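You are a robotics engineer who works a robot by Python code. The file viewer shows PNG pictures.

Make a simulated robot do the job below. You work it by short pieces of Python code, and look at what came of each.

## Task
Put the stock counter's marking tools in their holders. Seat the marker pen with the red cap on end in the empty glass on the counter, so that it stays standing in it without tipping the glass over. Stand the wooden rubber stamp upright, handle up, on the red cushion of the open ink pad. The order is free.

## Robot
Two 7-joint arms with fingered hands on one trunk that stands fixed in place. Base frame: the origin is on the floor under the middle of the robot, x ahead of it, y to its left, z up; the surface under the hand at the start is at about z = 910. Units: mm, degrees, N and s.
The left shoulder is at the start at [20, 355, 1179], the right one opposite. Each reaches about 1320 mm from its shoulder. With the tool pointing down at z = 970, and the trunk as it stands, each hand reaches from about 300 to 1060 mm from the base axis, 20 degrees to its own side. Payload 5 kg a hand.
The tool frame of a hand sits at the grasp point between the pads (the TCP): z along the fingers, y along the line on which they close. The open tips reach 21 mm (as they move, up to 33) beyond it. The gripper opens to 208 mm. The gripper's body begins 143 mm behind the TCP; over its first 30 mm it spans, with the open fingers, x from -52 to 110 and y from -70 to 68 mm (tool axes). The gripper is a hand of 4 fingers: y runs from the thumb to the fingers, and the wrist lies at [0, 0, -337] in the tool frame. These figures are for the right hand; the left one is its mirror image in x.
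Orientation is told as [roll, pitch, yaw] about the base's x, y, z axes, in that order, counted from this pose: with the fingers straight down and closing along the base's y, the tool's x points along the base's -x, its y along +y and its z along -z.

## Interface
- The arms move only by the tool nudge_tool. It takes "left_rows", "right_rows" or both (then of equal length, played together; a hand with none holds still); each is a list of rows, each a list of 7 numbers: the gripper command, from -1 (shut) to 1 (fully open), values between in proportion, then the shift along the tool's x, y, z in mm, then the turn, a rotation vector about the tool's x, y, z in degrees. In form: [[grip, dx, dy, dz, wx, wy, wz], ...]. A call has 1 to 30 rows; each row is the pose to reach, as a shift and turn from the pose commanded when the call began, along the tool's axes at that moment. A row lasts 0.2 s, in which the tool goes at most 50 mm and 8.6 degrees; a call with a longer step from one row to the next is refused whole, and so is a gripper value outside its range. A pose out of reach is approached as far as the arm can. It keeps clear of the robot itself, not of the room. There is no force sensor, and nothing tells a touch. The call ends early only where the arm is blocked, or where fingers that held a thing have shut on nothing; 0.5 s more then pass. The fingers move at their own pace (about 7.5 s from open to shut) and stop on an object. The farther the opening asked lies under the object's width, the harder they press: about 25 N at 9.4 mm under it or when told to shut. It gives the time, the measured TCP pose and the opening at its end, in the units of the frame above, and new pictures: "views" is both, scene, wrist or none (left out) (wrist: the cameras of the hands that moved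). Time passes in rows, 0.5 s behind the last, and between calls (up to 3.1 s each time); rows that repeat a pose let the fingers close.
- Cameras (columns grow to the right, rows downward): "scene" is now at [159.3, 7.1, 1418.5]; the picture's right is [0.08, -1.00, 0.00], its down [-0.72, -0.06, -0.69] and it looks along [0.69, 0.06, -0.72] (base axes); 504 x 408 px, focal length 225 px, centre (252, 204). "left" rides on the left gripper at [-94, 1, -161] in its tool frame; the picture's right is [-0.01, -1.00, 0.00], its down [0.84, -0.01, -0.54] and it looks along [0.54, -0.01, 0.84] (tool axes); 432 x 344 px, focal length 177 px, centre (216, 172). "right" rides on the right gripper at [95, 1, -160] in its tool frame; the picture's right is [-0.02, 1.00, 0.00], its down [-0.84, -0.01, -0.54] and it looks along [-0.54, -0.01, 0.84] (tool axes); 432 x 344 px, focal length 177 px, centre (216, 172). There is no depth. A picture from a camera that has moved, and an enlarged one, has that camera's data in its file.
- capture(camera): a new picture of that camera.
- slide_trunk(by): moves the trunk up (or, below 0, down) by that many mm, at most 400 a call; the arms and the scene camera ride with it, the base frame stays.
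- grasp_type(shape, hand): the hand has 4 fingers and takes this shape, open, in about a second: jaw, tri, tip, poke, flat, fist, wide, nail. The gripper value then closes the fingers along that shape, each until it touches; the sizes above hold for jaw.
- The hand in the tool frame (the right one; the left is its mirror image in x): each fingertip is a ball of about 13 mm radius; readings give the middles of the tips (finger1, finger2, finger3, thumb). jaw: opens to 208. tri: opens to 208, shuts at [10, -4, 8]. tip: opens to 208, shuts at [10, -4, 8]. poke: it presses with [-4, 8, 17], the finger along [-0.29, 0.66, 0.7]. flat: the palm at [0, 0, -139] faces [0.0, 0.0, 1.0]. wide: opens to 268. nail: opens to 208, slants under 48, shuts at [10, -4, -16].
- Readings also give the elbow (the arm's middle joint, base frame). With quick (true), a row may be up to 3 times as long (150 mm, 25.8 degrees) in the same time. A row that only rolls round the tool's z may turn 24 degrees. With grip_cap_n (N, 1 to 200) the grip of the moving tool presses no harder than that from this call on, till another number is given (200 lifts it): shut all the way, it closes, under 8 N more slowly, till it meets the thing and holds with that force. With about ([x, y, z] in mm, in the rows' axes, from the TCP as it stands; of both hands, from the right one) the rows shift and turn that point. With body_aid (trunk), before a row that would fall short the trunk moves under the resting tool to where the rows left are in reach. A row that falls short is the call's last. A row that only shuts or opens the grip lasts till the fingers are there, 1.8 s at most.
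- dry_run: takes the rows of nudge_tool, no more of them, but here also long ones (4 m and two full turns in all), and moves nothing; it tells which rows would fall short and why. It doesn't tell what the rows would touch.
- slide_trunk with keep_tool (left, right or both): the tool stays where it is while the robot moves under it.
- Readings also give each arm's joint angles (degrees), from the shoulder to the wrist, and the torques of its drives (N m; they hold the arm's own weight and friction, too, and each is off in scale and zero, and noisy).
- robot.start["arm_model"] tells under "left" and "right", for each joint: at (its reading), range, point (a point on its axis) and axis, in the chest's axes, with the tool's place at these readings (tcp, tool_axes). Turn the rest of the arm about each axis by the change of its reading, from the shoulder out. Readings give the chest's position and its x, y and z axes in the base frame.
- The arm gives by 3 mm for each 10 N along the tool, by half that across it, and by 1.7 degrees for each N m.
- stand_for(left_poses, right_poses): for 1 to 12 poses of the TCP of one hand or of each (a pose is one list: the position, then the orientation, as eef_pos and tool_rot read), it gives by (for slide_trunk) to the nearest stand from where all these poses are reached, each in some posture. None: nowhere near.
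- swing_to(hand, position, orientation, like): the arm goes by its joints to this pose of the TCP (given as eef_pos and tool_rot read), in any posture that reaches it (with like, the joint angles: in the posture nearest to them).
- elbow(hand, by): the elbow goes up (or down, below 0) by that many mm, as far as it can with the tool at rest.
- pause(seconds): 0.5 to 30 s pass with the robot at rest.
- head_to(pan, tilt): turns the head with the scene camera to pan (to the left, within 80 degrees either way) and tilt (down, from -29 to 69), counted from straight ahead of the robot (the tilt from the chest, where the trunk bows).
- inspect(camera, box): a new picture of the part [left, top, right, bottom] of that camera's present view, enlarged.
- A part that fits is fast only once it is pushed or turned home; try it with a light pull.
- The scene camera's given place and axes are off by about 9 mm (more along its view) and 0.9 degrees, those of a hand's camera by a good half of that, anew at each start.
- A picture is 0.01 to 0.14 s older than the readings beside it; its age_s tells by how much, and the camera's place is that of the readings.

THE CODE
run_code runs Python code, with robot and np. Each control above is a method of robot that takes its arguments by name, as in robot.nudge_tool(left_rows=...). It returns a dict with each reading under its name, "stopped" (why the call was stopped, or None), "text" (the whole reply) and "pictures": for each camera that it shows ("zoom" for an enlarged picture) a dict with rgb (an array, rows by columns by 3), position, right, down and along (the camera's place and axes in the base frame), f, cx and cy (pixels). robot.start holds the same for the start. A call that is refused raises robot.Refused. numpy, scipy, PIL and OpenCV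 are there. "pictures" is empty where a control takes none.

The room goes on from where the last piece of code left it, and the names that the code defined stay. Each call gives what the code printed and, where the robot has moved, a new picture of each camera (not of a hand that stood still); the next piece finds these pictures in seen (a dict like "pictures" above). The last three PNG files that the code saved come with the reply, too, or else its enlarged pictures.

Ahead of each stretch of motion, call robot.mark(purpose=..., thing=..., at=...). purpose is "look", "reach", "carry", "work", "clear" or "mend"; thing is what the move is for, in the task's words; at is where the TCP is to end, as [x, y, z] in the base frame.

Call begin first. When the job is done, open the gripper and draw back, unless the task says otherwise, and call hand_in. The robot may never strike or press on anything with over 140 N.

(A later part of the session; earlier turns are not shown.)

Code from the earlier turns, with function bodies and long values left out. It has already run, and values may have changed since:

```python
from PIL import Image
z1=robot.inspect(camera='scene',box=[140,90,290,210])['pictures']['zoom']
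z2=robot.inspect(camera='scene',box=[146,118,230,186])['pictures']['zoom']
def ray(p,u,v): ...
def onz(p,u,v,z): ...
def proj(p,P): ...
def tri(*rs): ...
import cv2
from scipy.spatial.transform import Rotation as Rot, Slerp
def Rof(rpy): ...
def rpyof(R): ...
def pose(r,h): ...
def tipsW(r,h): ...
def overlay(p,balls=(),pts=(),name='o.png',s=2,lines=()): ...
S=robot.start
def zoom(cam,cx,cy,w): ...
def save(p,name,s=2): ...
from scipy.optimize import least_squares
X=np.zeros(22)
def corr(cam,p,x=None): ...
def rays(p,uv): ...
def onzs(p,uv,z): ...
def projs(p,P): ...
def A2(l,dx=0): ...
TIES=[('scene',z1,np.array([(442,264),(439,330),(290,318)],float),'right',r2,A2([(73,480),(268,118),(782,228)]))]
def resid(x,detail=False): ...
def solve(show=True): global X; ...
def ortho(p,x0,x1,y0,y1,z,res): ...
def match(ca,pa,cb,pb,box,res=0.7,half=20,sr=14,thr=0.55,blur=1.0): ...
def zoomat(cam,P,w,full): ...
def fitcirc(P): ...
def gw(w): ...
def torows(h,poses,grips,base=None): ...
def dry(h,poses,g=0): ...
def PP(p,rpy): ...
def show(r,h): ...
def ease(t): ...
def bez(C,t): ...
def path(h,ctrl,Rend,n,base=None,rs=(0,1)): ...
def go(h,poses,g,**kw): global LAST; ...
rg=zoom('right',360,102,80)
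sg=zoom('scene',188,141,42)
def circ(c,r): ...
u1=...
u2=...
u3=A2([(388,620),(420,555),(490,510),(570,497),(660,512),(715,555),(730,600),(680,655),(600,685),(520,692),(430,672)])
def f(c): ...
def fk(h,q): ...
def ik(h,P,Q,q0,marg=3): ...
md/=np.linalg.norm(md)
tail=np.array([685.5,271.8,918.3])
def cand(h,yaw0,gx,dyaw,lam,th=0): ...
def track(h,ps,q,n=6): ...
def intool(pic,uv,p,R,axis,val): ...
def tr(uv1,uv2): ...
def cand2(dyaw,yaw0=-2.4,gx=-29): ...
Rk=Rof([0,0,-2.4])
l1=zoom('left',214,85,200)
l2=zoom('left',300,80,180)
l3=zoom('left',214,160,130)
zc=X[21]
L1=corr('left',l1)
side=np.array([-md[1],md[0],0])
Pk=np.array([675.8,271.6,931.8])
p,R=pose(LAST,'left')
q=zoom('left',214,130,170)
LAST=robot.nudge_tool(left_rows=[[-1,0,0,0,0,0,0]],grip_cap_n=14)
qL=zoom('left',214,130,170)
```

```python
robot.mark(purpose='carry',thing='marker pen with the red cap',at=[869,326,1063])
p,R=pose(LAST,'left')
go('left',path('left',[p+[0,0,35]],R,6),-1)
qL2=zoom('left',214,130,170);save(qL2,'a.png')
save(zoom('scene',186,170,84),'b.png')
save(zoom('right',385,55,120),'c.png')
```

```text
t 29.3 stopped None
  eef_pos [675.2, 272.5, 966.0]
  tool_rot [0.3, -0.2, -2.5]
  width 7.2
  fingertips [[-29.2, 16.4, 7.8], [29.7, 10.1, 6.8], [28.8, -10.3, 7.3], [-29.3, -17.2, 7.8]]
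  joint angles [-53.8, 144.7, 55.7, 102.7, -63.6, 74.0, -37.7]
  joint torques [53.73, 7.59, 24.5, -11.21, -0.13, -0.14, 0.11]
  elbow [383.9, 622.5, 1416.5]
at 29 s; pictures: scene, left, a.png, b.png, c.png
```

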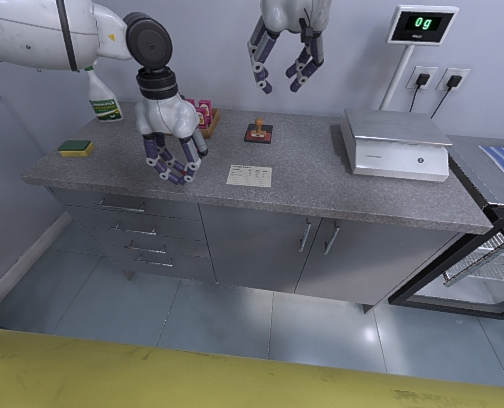

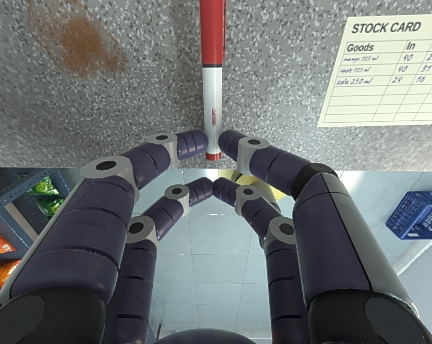

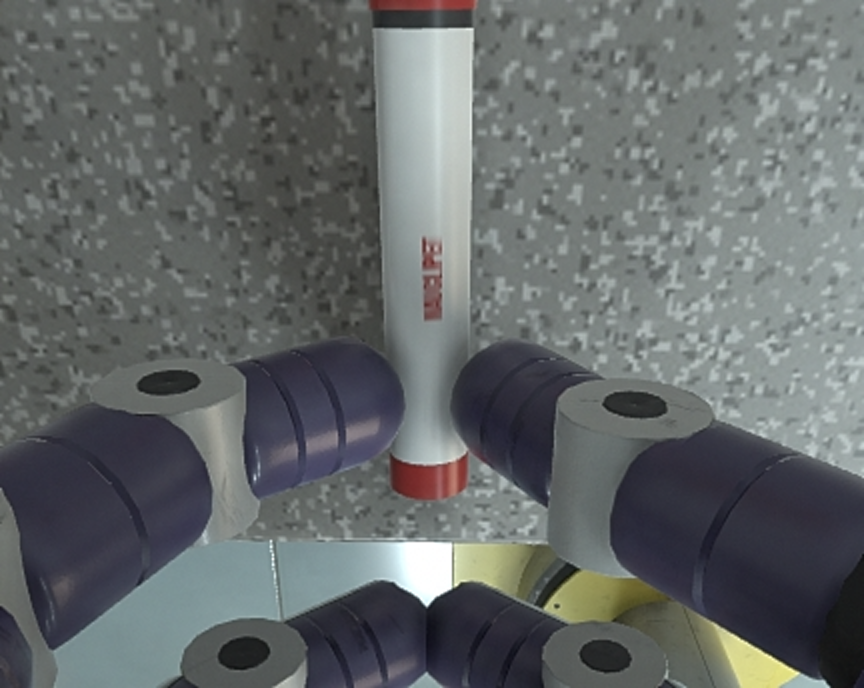

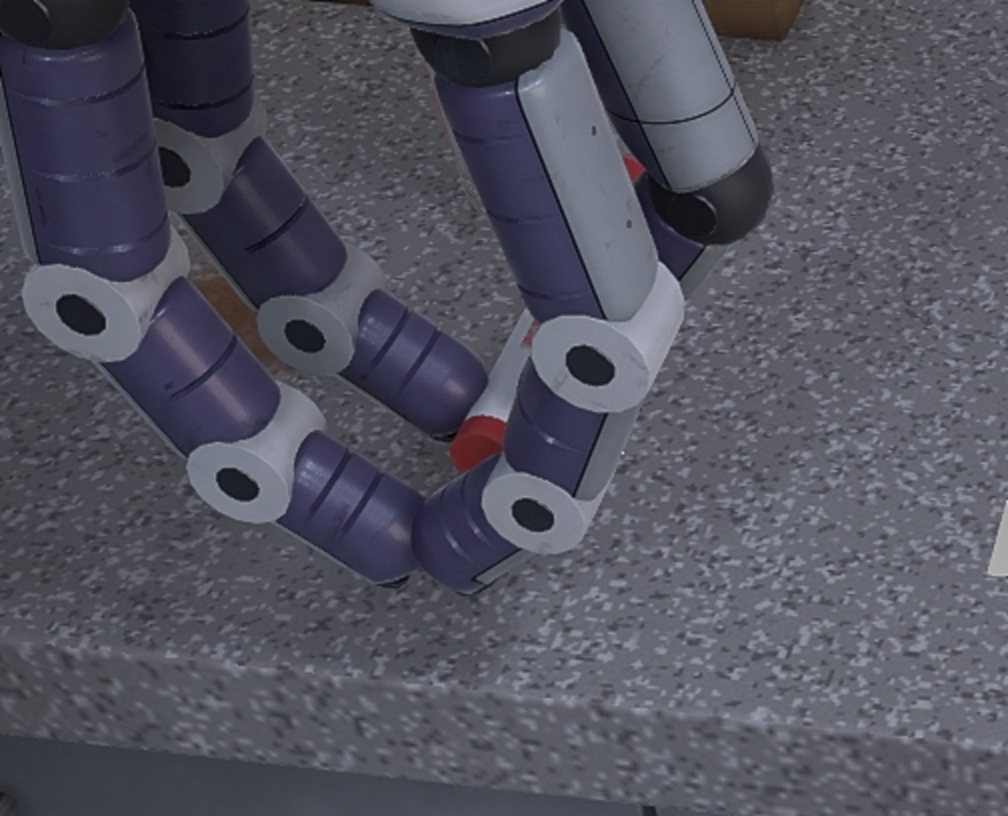

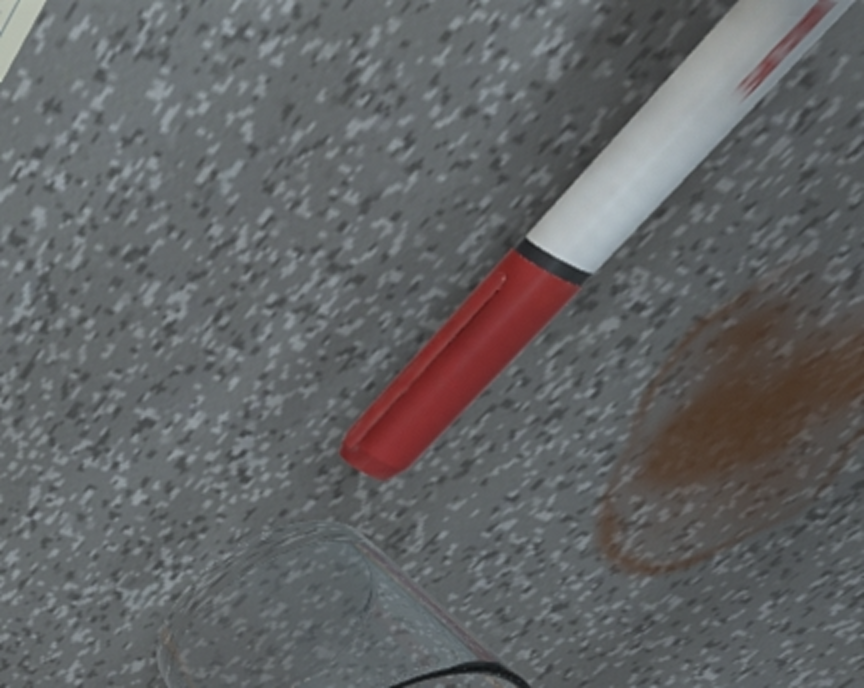

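```python
p,R=pose(LAST,'left');Q2=corr('left',qL2)
a=intool(Q2,(429/2,487/2),p,R,2,13);b=intool(Q2,(422.5/2,27/2),p,R,2,13);print(a,b)
ax_t=(b-a)/np.linalg.norm(b-a);tail_t=a;tip_t=a+134*ax_t;print(tip_t)
def align(R,v,w):
    v=R@v;c=np.cross(v,w);return Rot.from_rotvec(c/np.linalg.norm(c)*np.arctan2(np.linalg.norm(c),v@w)).as_matrix()@R
Rq=align(Rot.from_euler('zyz',[2.4,90,115],degrees=True).as_matrix()@Rk,ax_t,np.array([0,0,-1.]))
gl=np.array([874.5,312.3,919.])
Phov=gl+[0,0,95]-Rq@tip_t;Pend=gl-Rq@tip_t;print(Phov,Pend)
def dglass(P):
    r=np.linalg.norm(P[:2]-gl[:2])-34;return np.hypot(max(r,0),max(P[2]-994,0))
ps=path('left',[p+[0,0,110],Phov+[-110,-20,20],Phov],Rq,28,rs=(0.05,1))
prev=(p,R)
for P,Q in ps:
    pts=[P+Q@(tail_t+s_*ax_t) for s_ in np.linspace(0,134,15)]
    print(P,'tip',pts[-1],'clear',round(min(map(dglass,pts))-9),'cam',round(dglass(P+Q@[-112,0,-180])),'step',round(np.linalg.norm(P-prev[0])),round(np.degrees(Rot.from_matrix(prev[1].T@Q).magnitude()),1));prev=(P,Q)
print(robot.dry_run(left_rows=torows('left',ps+[((Phov+Pend)/2,Rq),(Pend-[0,0,8],Rq)],-1))['text'])
```

```text
[-4.4 -1.9 13. ] [-91.8  -0.3  13. ]
[-138.4    0.5   13. ]
[ 867.2  323.2 1152.4] [ 867.2  323.2 1057.4]
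[675.2 272.5 967.2] tip [813.5 267.  954.7] clear 33 cam 167 step 1 0.0
[675.3 272.5 970.8] tip [813.6 267.4 958.1] clear 33 cam 170 step 4 0.2
[675.4 272.6 976.5] tip [813.7 269.1 962.6] clear 32 cam 173 step 6 1.2
[675.9 272.8 984.1] tip [814.  272.4 968.1] clear 29 cam 176 step 8 2.2
[676.9 273.1 993.5] tip [814.5 277.1 974.2] clear 27 cam 180 step 9 3.2
[ 678.5  273.7 1004.2] tip [815.2 282.9 980.6] clear 23 cam 184 step 11 4.0
[ 681.   274.6 1016.2] tip [816.1 289.7 987.2] clear 20 cam 188 step 12 4.8
[ 684.4  275.8 1029. ] tip [817.1 297.2 993.6] clear 16 cam 193 step 13 5.4
[ 689.   277.4 1042.5] tip [818.3 305.1 999.7] clear 14 cam 196 step 14 6.0
[ 694.8  279.3 1056.2] tip [ 819.6  313.  1005.2] clear 15 cam 200 step 15 6.5
[ 701.8  281.6 1069.9] tip [ 821.   320.6 1009.9] clear 17 cam 203 step 16 6.9
[ 710.   284.3 1083.3] tip [ 822.4  327.5 1013.9] clear 19 cam 207 step 16 7.3
[ 719.4  287.2 1096.1] tip [ 824.   333.4 1017. ] clear 22 cam 210 step 16 7.5
[ 730.   290.4 1107.9] tip [ 825.8  338.1 1019.3] clear 24 cam 212 step 16 7.6
[ 741.4  293.7 1118.7] tip [ 827.9  341.3 1020.9] clear 25 cam 214 step 16 7.7
[ 753.6  297.2 1128.2] tip [ 830.4  343.1 1021.8] clear 25 cam 215 step 16 7.7
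[ 766.4  300.6 1136.2] tip [ 833.3  343.4 1022.1] clear 24 cam 214 step 15 7.6
[ 779.5  304.  1142.7] tip [ 836.7  342.3 1022. ] clear 22 cam 212 step 15 7.4
[ 792.6  307.3 1147.8] tip [ 840.7  340.1 1021.5] clear 20 cam 208 step 14 7.1
[ 805.5  310.4 1151.3] tip [ 845.1  336.9 1020.8] clear 18 cam 204 step 14 6.7
[ 817.9  313.2 1153.6] tip [ 849.8  333.  1019.8] clear 17 cam 198 step 13 6.2
[ 829.5  315.8 1154.8] tip [ 854.8  328.9 1018.7] clear 16 cam 192 step 12 5.7
[ 840.  318. 1155.] tip [ 859.7  324.6 1017.6] clear 15 cam 185 step 11 5.0
[ 849.2  319.8 1154.6] tip [ 864.4  320.7 1016.5] clear 13 cam 179 step 9 4.3
[ 856.7  321.3 1153.9] tip [ 868.5  317.3 1015.5] clear 12 cam 174 step 8 3.5
[ 862.4  322.4 1153.2] tip [ 871.7  314.6 1014.7] clear 12 cam 169 step 6 2.6
[ 866.   323.  1152.6] tip [ 873.8  312.9 1014.2] clear 11 cam 167 step 4 1.6
[ 867.2  323.2 1152.4] tip [ 874.5  312.3 1014. ] clear 11 cam 166 step 1 0.6
every row is in reach
left fingertips at the last pose, as now bent (base frame): [[856.0, 309.0, 1020.0], [861.0, 312.0, 1078.0], [879.0, 321.0, 1078.0], [887.0, 323.0, 1021.0]]
at 29 s; pictures: scene
```

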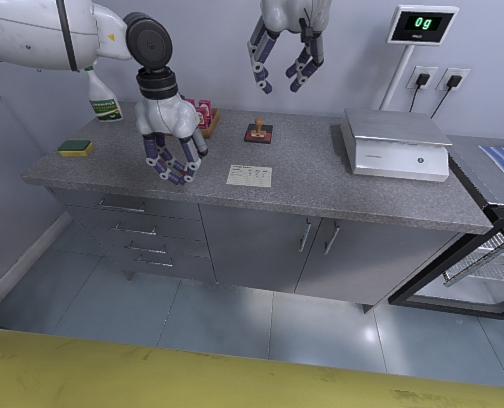

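```python
tip_t=a+137.5*ax_t
Phov=gl+[0,0,98]-Rq@tip_t;Pend=gl-Rq@tip_t
ps=path('left',[p+[-5,0,165],Phov+[-110,-20,35],Phov],Rq,28,rs=(0.07,1))
cl=[min(dglass(P+Q@(tail_t+s_*ax_t)) for s_ in np.linspace(0,138,15))-9 for P,Q in ps];print(np.array(cl))
d=robot.dry_run(left_rows=torows('left',ps+[((Phov+Pend)/2,Rq),(Pend-[0,0,8],Rq)],-1))['text'];print(d)
if 'every row' in d:
    go('left',ps,-1)
    qL3=zoom('left',214,130,170);save(qL3,'a.png')
    p,R=pose(LAST,'left');M=[p+R@tail_t,p+R@tip_t]
    GL=[circ([*gl[:2],993.3],33),circ(gl,27.5)]
    s3=zoomat('scene',gl+[0,0,135],100,S['pictures']['scene']);overlay(corr('scene',s3),pts=M,lines=GL,name='b.png')
    r3=zoom('right',375,130,120);overlay(corr('right',r3),pts=M,lines=GL,name='c.png')
```

```text
[29.9 29.9 29.4 27.7 25.  21.8 21.6 24.9 30.3 36.1 41.4 45.5 48.2 49.4
 49.2 47.5 44.6 40.7 36.2 31.8 27.9 24.5 21.4 18.7 16.5 14.9 13.9 13.5]
every row is in reach
left fingertips at the last pose, as now bent (base frame): [[856.0, 309.0, 1024.0], [861.0, 312.0, 1082.0], [879.0, 321.0, 1082.0], [887.0, 323.0, 1024.0]]
t 35.2 stopped None
  eef_pos [868.0, 324.2, 1159.9]
  tool_rot [-94.2, 89.2, 20.9]
  width 7.2
  fingertips [[-29.2, 16.4, 7.8], [29.7, 10.1, 6.8], [28.8, -10.3, 7.3], [-29.3, -17.2, 7.8]]
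  joint angles [-57.0, 125.8, 37.9, 88.3, 42.8, 48.1, -31.6]
  joint torques [54.1, 18.02, 27.96, -7.83, 3.12, 2.41, 0.09]
  elbow [302.7, 758.4, 1325.9]
at 35 s; pictures: scene, left, a.png, b.png, c.png
```

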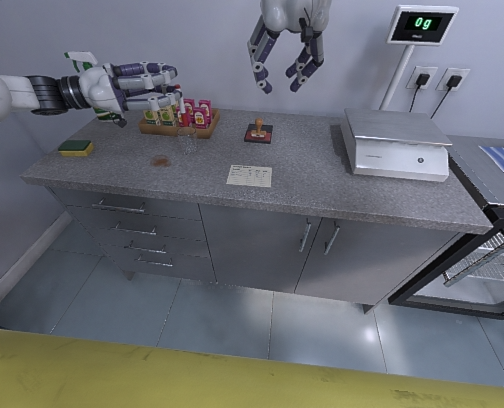

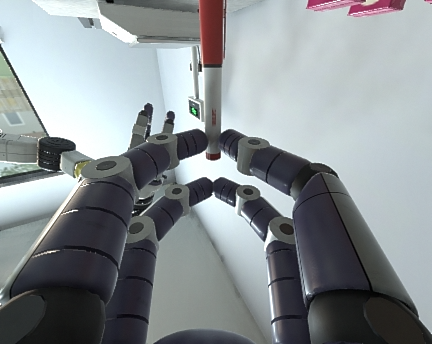

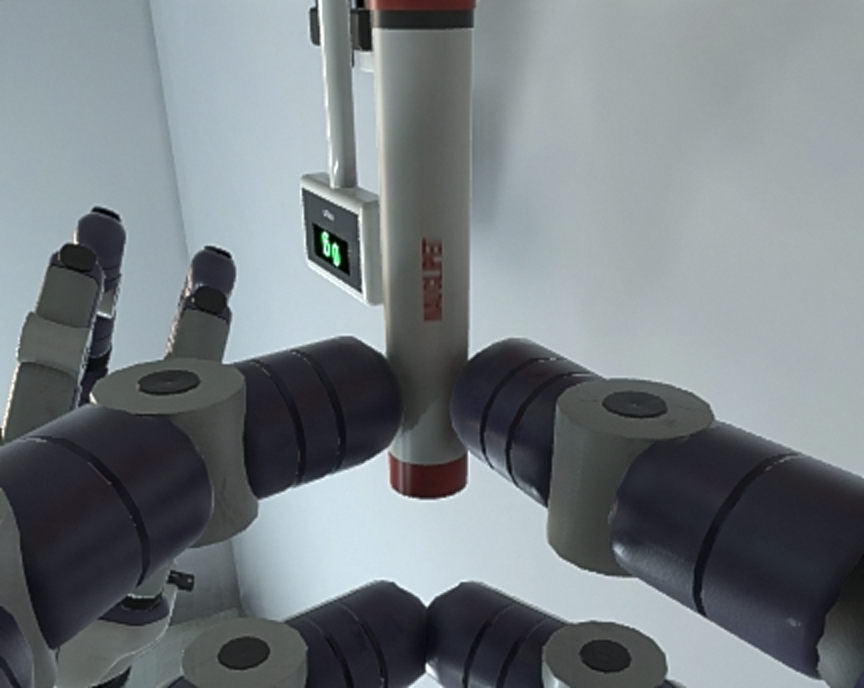

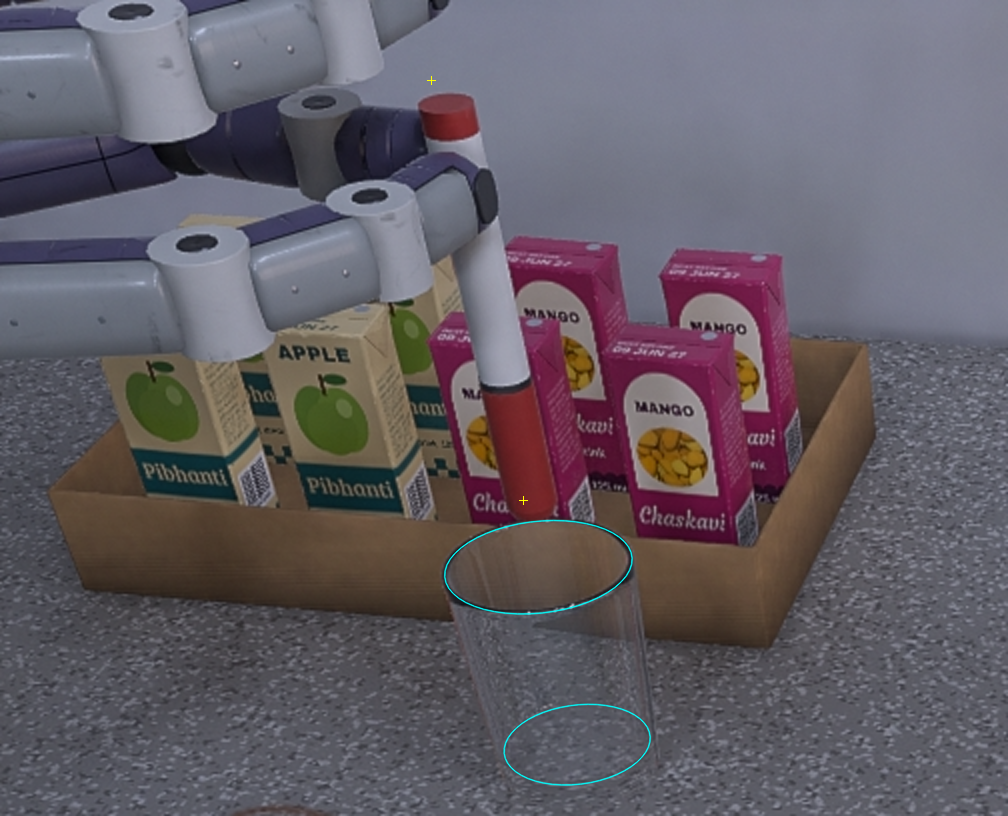

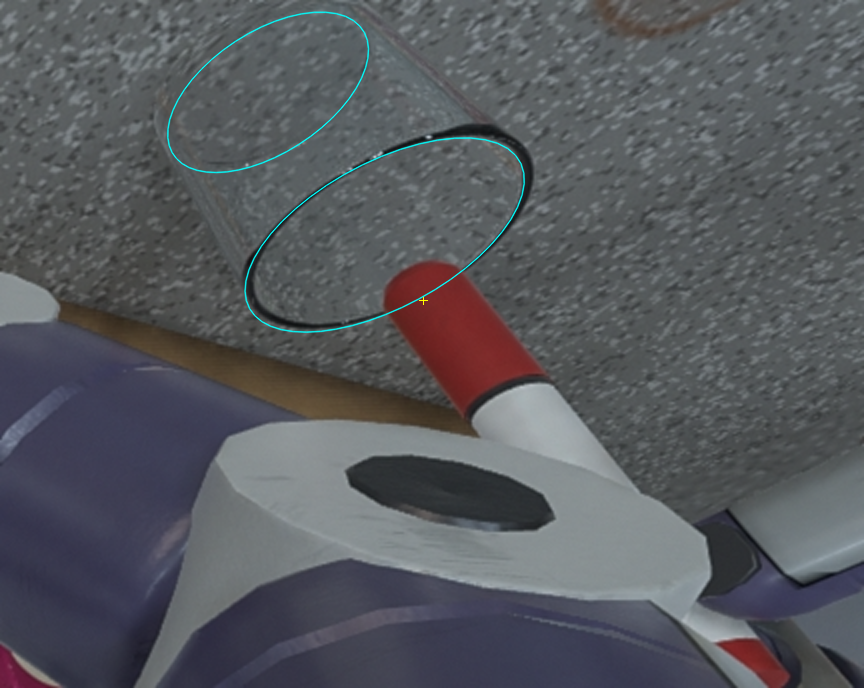

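```python
s4=zoomat('scene',gl+[0,0,160],60,S['pictures']['scene'])
overlay(corr('scene',s4),[(c,12.7) for c in tipsW(LAST,'left')],name='a.png',s=3)
r4=zoom('right',392,146,80);save(r4,'b.png',3)
l4=zoom('left',214,85,210);overlay(corr('left',l4),[(c,12.7) for c in tipsW(LAST,'left')]+[(c,12.7) for c in tipsW(LAST,'right')],name='c.png',s=3)
```

```text
at 35 s; pictures: a.png, b.png, c.png
```

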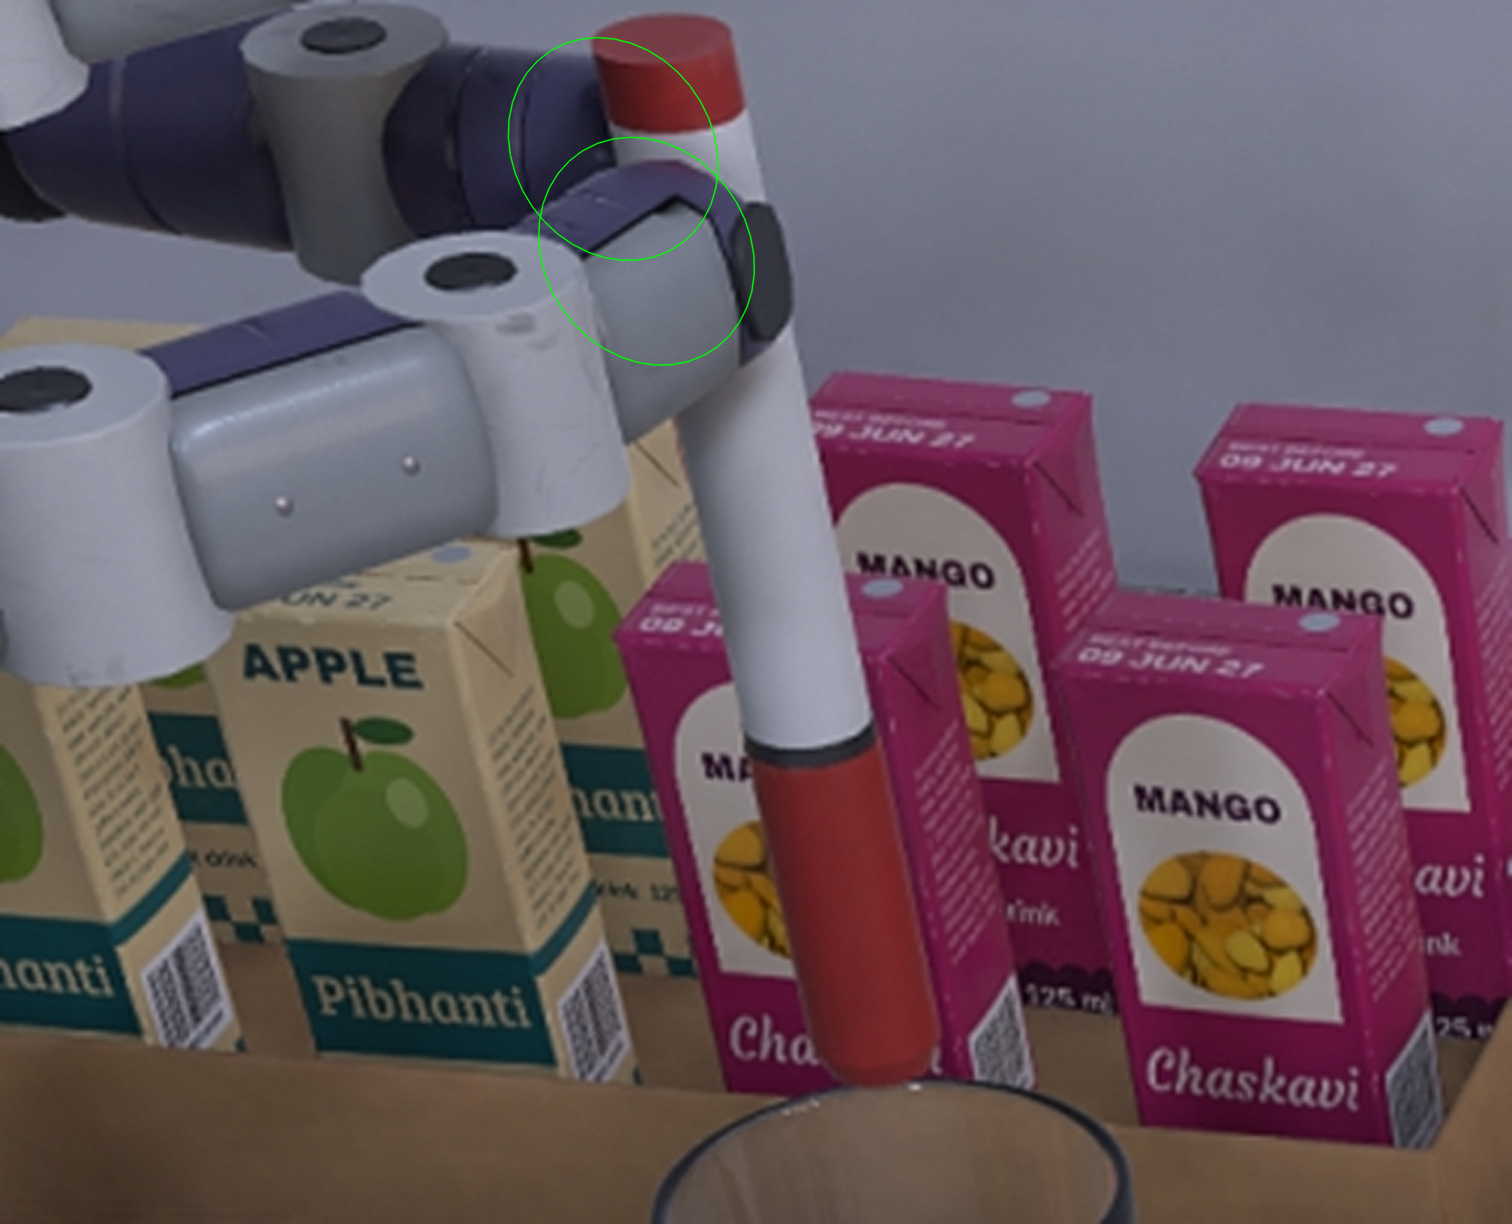

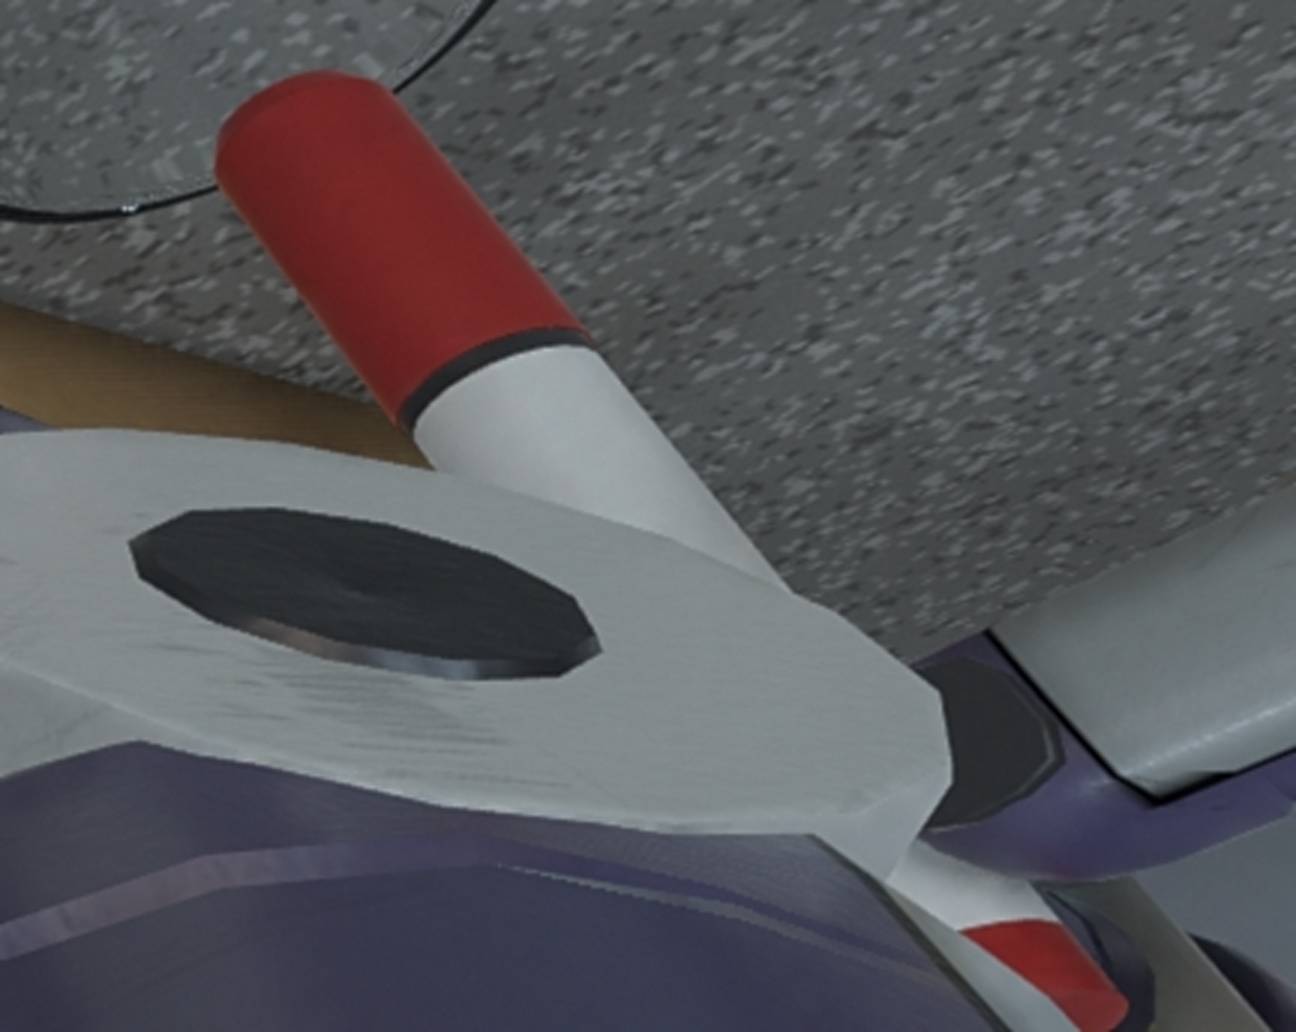

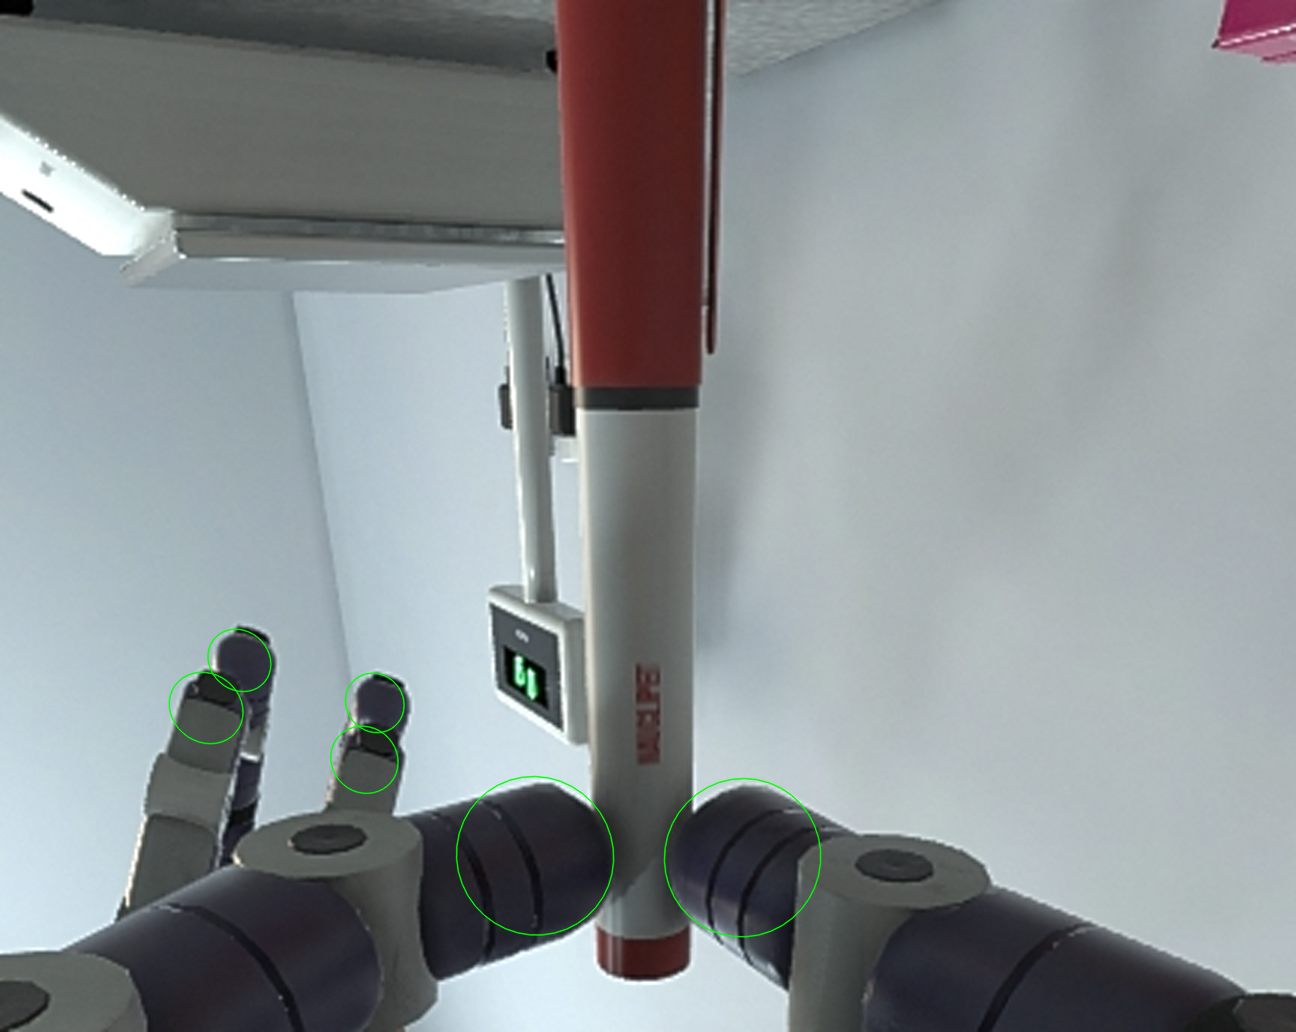

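```python
S4,R4,L4=corr('scene',s4),corr('right',r4),corr('left',l4)
A3=lambda l:np.array(l,float)/3
def midray(p,l):
    o,d=rays(p,A3(l));m=d.sum(0);return o,m/np.linalg.norm(m)
def plane(p,l1,l2):
    n=np.cross(midray(p,l1)[1],midray(p,l2)[1]);return n/np.linalg.norm(n)
nS=plane(S4,[(592,48),(732,35)],[(815,1040),(939,1028)])
nR=plane(R4,[(218,178),(390,88)],[(397,422),(585,330)])
nL=plane(L4,[(555,2),(707,2)],[(597,965),(691,965)])
with np.printoptions(precision=3):
    print(nS,nR,nL,'tilt out of each plane',np.degrees(np.arcsin([nS[2],nR[2],nL[2]])))
    up=np.cross(nS,nL);up/=np.linalg.norm(up)*np.sign(up[2]);print('up',up,np.degrees(up[:2]),'by model',np.degrees(-(R@ax_t)[:2]))
print('band',tri(midray(S4,[(745,735),(873,720)]),midray(R4,[(413,437),(598,350)]),midray(L4,[(577,407),(698,407)])))
print('tail',tri(midray(S4,[(592,48),(732,35)]),midray(L4,[(597,965),(691,965)])))
print('chamfer',tri(midray(S4,[(816,1045),(939,1035)]),midray(R4,[(216,172),(386,84)])))
print(M)
```

```text
[-0.381  0.925 -0.003] [ 0.924 -0.383 -0.007] [-0.913 -0.408  0.003] tilt out of each plane [-0.145 -0.408  0.168]
up [0.002 0.003 1.   ] [0.096 0.196] by model [0.192 0.155]
band (array([ 873.6,  309.7, 1064.5]), [np.float64(1.846474757381281), np.float64(2.2665797814422053), np.float64(4.040379451115742)])
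tail (array([ 874.7,  311.2, 1151.1]), [np.float64(2.6740919762507223), np.float64(2.6740919762506037)])
chamfer (array([ 871.4,  308.1, 1018.6]), [np.float64(0.3629068399365743), np.float64(0.362906839936598)])
[array([ 875.3,  313.3, 1155.5]), array([ 874.8,  312.9, 1018. ])]
at 35 s; pictures: none, as the robot has not moved
```

```python
RG,SG=corr('right',rg),corr('scene',sg)
def fit2(ua,ub,z0):
    f=lambda c:np.r_[np.linalg.norm(onzs(RG,ua,c[2])[:,:2]-c[:2],axis=1)-c[3],np.linalg.norm(onzs(SG,ub,c[2])[:,:2]-c[:2],axis=1)-c[3]]
    s=least_squares(f,[875,312,z0,30]);return s.x,np.abs(s.fun).max()
print('rim',fit2(u1,u2,993))
print('floor',fit2(A2([(195,355),(232,370),(282,371),(360,343),(440,272),(468,215),(340,152),(215,225)]),u3,919),zc)
def stretch(p,name):
    im=p['rgb'].astype(float);lo,hi=np.percentile(im,[8,95]);im=np.clip((im-lo)/(hi-lo),0,1)*255
    Image.fromarray(cv2.resize(im.astype(np.uint8),None,fx=2,fy=2,interpolation=cv2.INTER_CUBIC)).save(name)
def avgzoom(cam,u,v,w,n=5):
    L=[zoom(cam,u,v,w) for _ in range(n)];q=dict(L[0]);q['rgb']=np.mean([l['rgb'] for l in L],0).astype(np.uint8);return q
g1=avgzoom('scene',190,148,30);stretch(g1,'a.png')
g2=avgzoom('right',348,93,48);stretch(g2,'b.png')
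```

```text
rim (array([872.1, 311.2, 994.7,  32.8]), np.float64(1.3014444079247198))
floor (array([870.9, 310.3, 922.4,  27.1]), np.float64(1.8938747304640557)) 910.6165634018561
at 35 s; pictures: a.png, b.png
```

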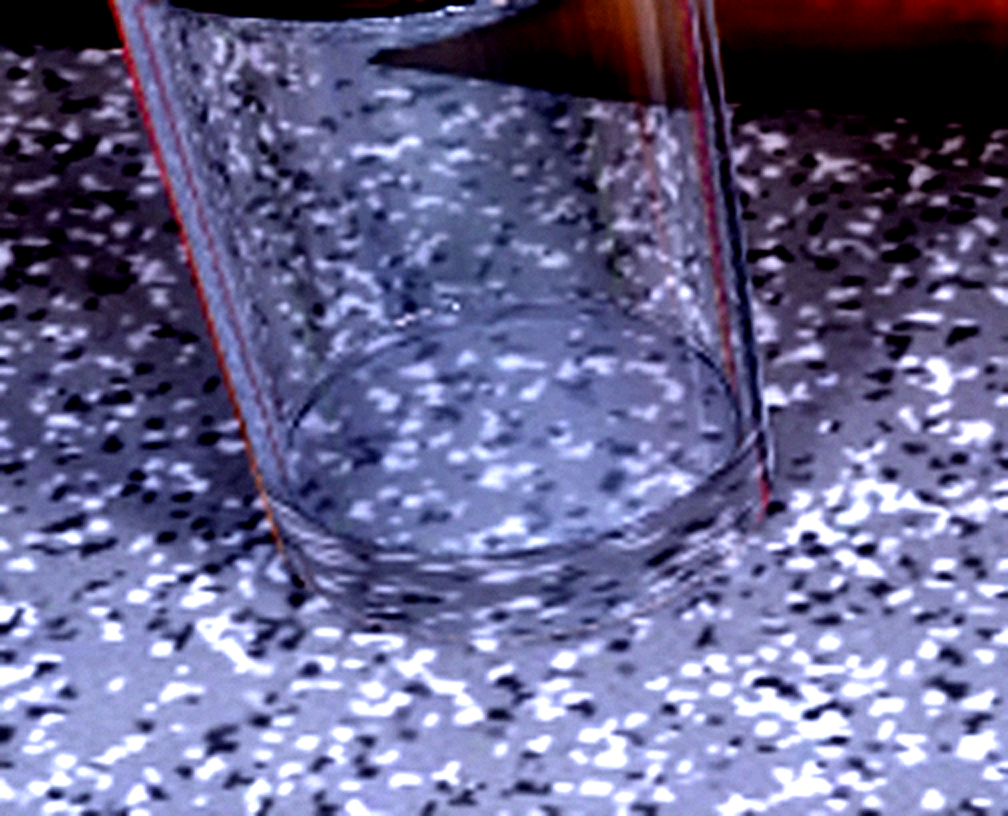

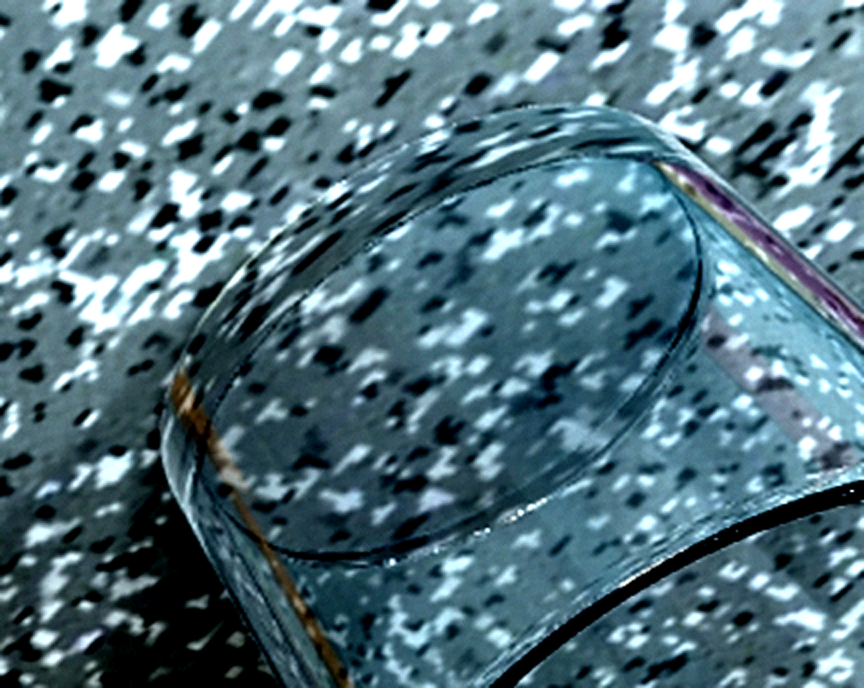

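```python
p,R=pose(LAST,'left');phov=p.copy()
def wristM(r):
    q=np.array(r['left_joint angles']);P,Q,_=fk('left',q);J=[]
    for i in range(7):
        dq=np.zeros(7);dq[i]=0.01;J.append((fk('left',q+dq)[0]-P)[2]/np.radians(0.01)/1000)
    J=np.array(J);t=np.array(r['left_joint torques'])
    with np.printoptions(precision=2): print('Jz',J,'equiv N',(t/J)[:6])
wristM(LAST)
go('left',path('left',[p+[0.7,2.5,-91]],R,12),-1);wristM(LAST)
print(np.array(LAST['left_eef_pos'])-phov)
qL4=zoom('left',214,130,170);save(qL4,'a.png')
s5=zoom('scene',186,136,60);save(s5,'b.png')
r5=zoom('right',372,110,100);save(r5,'c.png')
```

```text
Jz [ 0.85 -0.02  0.7  -0.17  0.22  0.17 -0.  ] equiv N [   63.87 -1018.72    39.77    45.28    14.5     13.89]
t 37.9 stopped None
  eef_pos [867.5, 325.2, 1065.8]
  tool_rot [-102.5, 89.2, 12.7]
  width 7.2
  fingertips [[-29.2, 16.4, 7.8], [29.7, 10.1, 6.8], [28.8, -10.3, 7.3], [-29.3, -17.2, 7.8]]
  joint angles [-62.9, 129.0, 33.1, 86.3, 50.7, 53.3, -42.8]
  joint torques [56.02, 14.74, 26.72, -8.46, 3.03, 3.29, 0.0]
  elbow [333.3, 738.4, 1305.3]
Jz [ 0.85 -0.01  0.68 -0.14  0.2   0.23 -0.  ] equiv N [   66.07 -1056.95    39.51    58.72    15.07    14.6 ]
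[ -0.5   1.  -94.1]
at 38 s; pictures: scene, left, a.png, b.png, c.png
```

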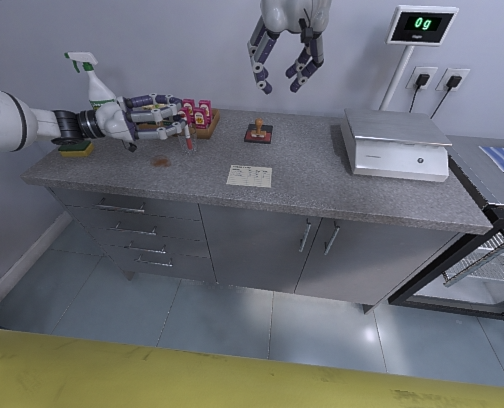

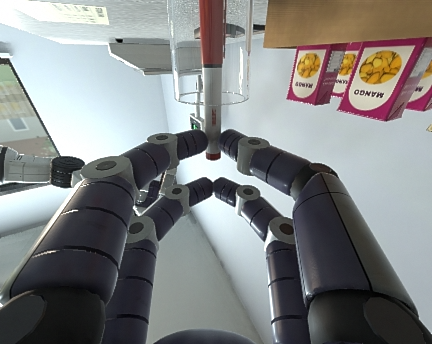

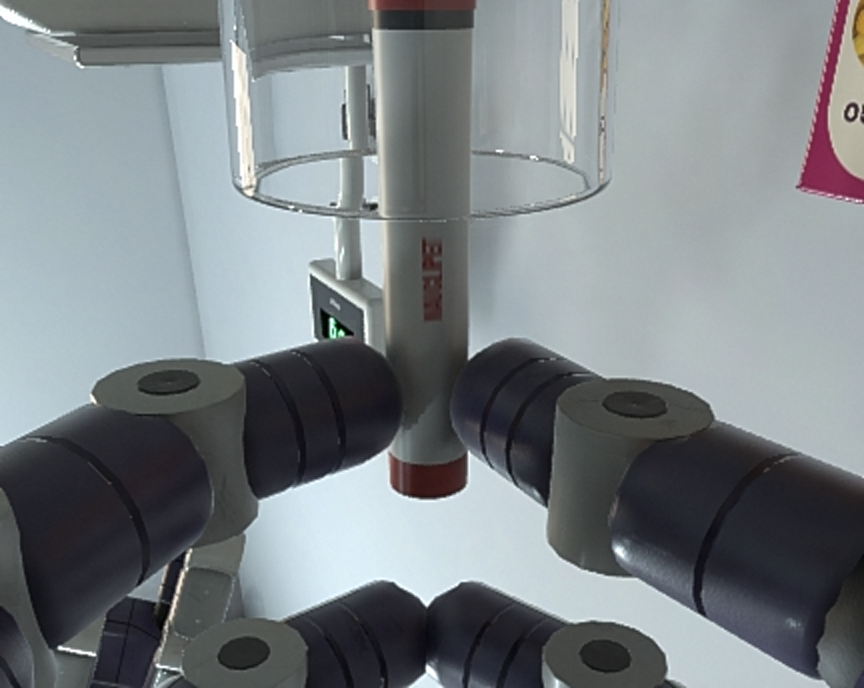

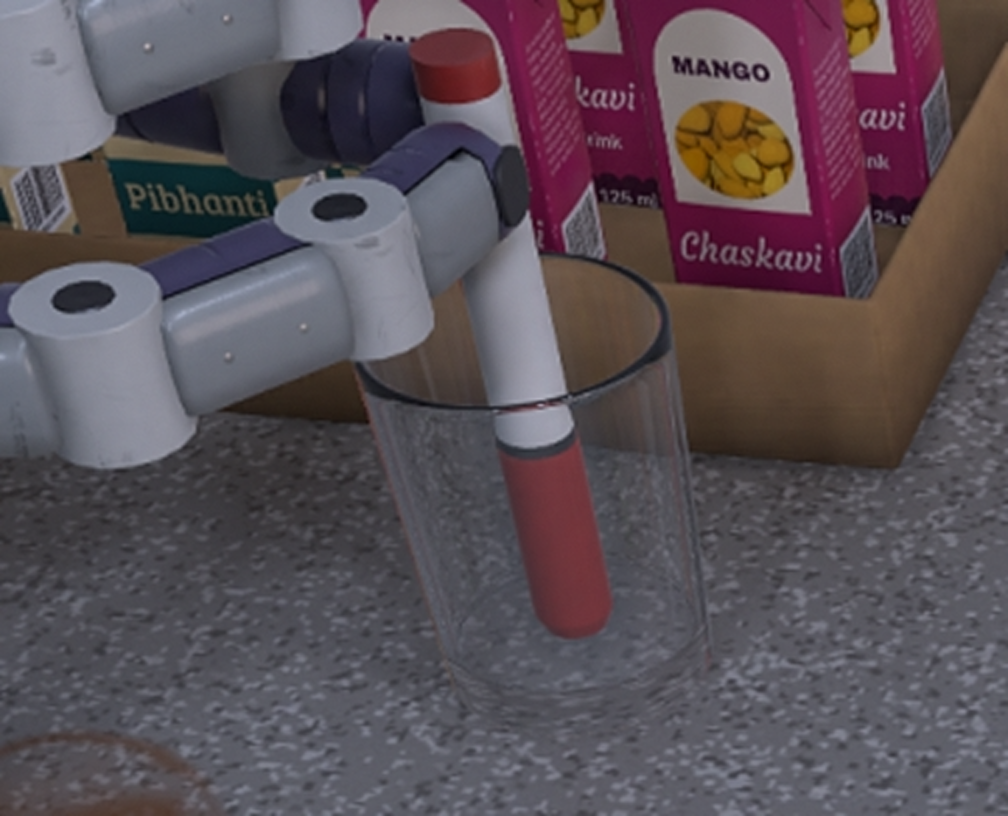

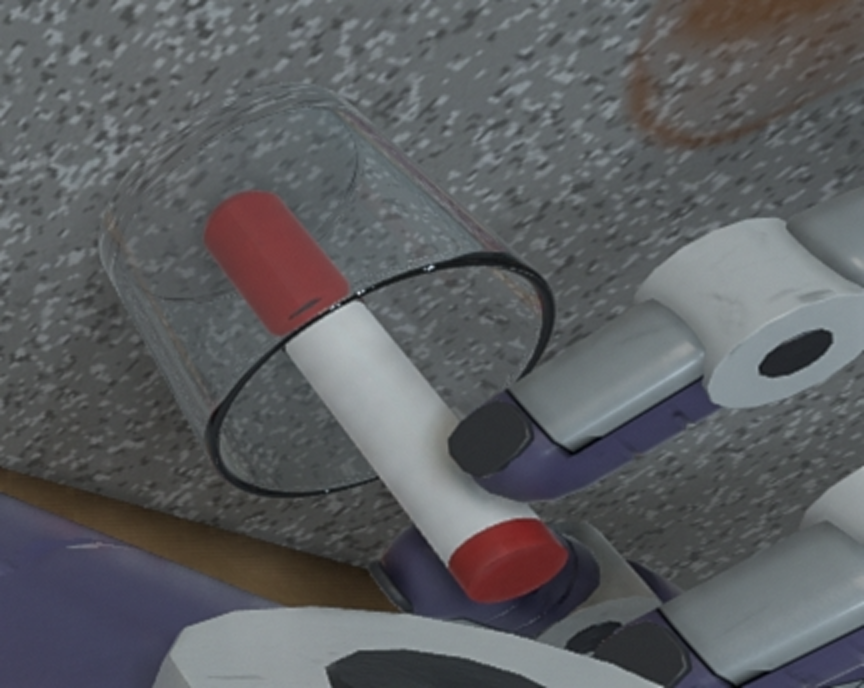

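```python
p,R=pose(LAST,'left')
go('left',path('left',[p+[0,0,-4.5]],R,4),-1);wristM(LAST)
qL5=zoom('left',214,130,170);save(qL5,'a.png')
s6=zoom('scene',186,136,60);save(s6,'b.png')
r6=zoom('right',372,110,100);save(r6,'c.png')
def shift(a,b,box):
    l,t,r_,bt=[v//2 for v in box];ga,gb=[cv2.resize(cv2.cvtColor(np.ascontiguousarray(x['rgb']),cv2.COLOR_RGB2GRAY),None,fx=8,fy=8,interpolation=cv2.INTER_CUBIC) for x in (a,b)]
    m=14;t0=max(t-m,0);c=cv2.matchTemplate(gb[t0*8:(bt+m)*8,(l-m)*8:(r_+m)*8],ga[t*8:bt*8,l*8:r_*8],cv2.TM_CCOEFF_NORMED)
    i,j=np.unravel_index(c.argmax(),c.shape);return np.array([j/8-m,i/8-(t-t0)]),round(float(c.max()),2)
sh,c=shift(r5,r6,(440,510,570,610));RR=corr('right',r5);per=proj(RR,[872,310,1059])-proj(RR,[872,310,1060]);print('marker went down',sh@per/(per@per),c)
```

```text
t 39.1 stopped None
  eef_pos [869.0, 325.7, 1065.6]
  tool_rot [-108.6, 89.3, 6.3]
  width 7.2
  fingertips [[-29.2, 16.4, 7.8], [29.7, 10.1, 6.8], [28.8, -10.3, 7.3], [-29.3, -17.2, 7.8]]
  joint angles [-63.2, 129.1, 33.2, 86.1, 50.8, 53.4, -42.9]
  joint torques [52.02, 14.56, 22.98, -7.32, 2.1, 2.0, -0.05]
  elbow [336.4, 739.9, 1303.9]
Jz [ 0.85 -0.01  0.68 -0.14  0.2   0.23 -0.  ] equiv N [   61.28 -1052.17    33.99    50.99    10.45     8.85]
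marker went down 0.7688552046760813 1.0
at 39 s; pictures: scene, left, a.png, b.png, c.png
```

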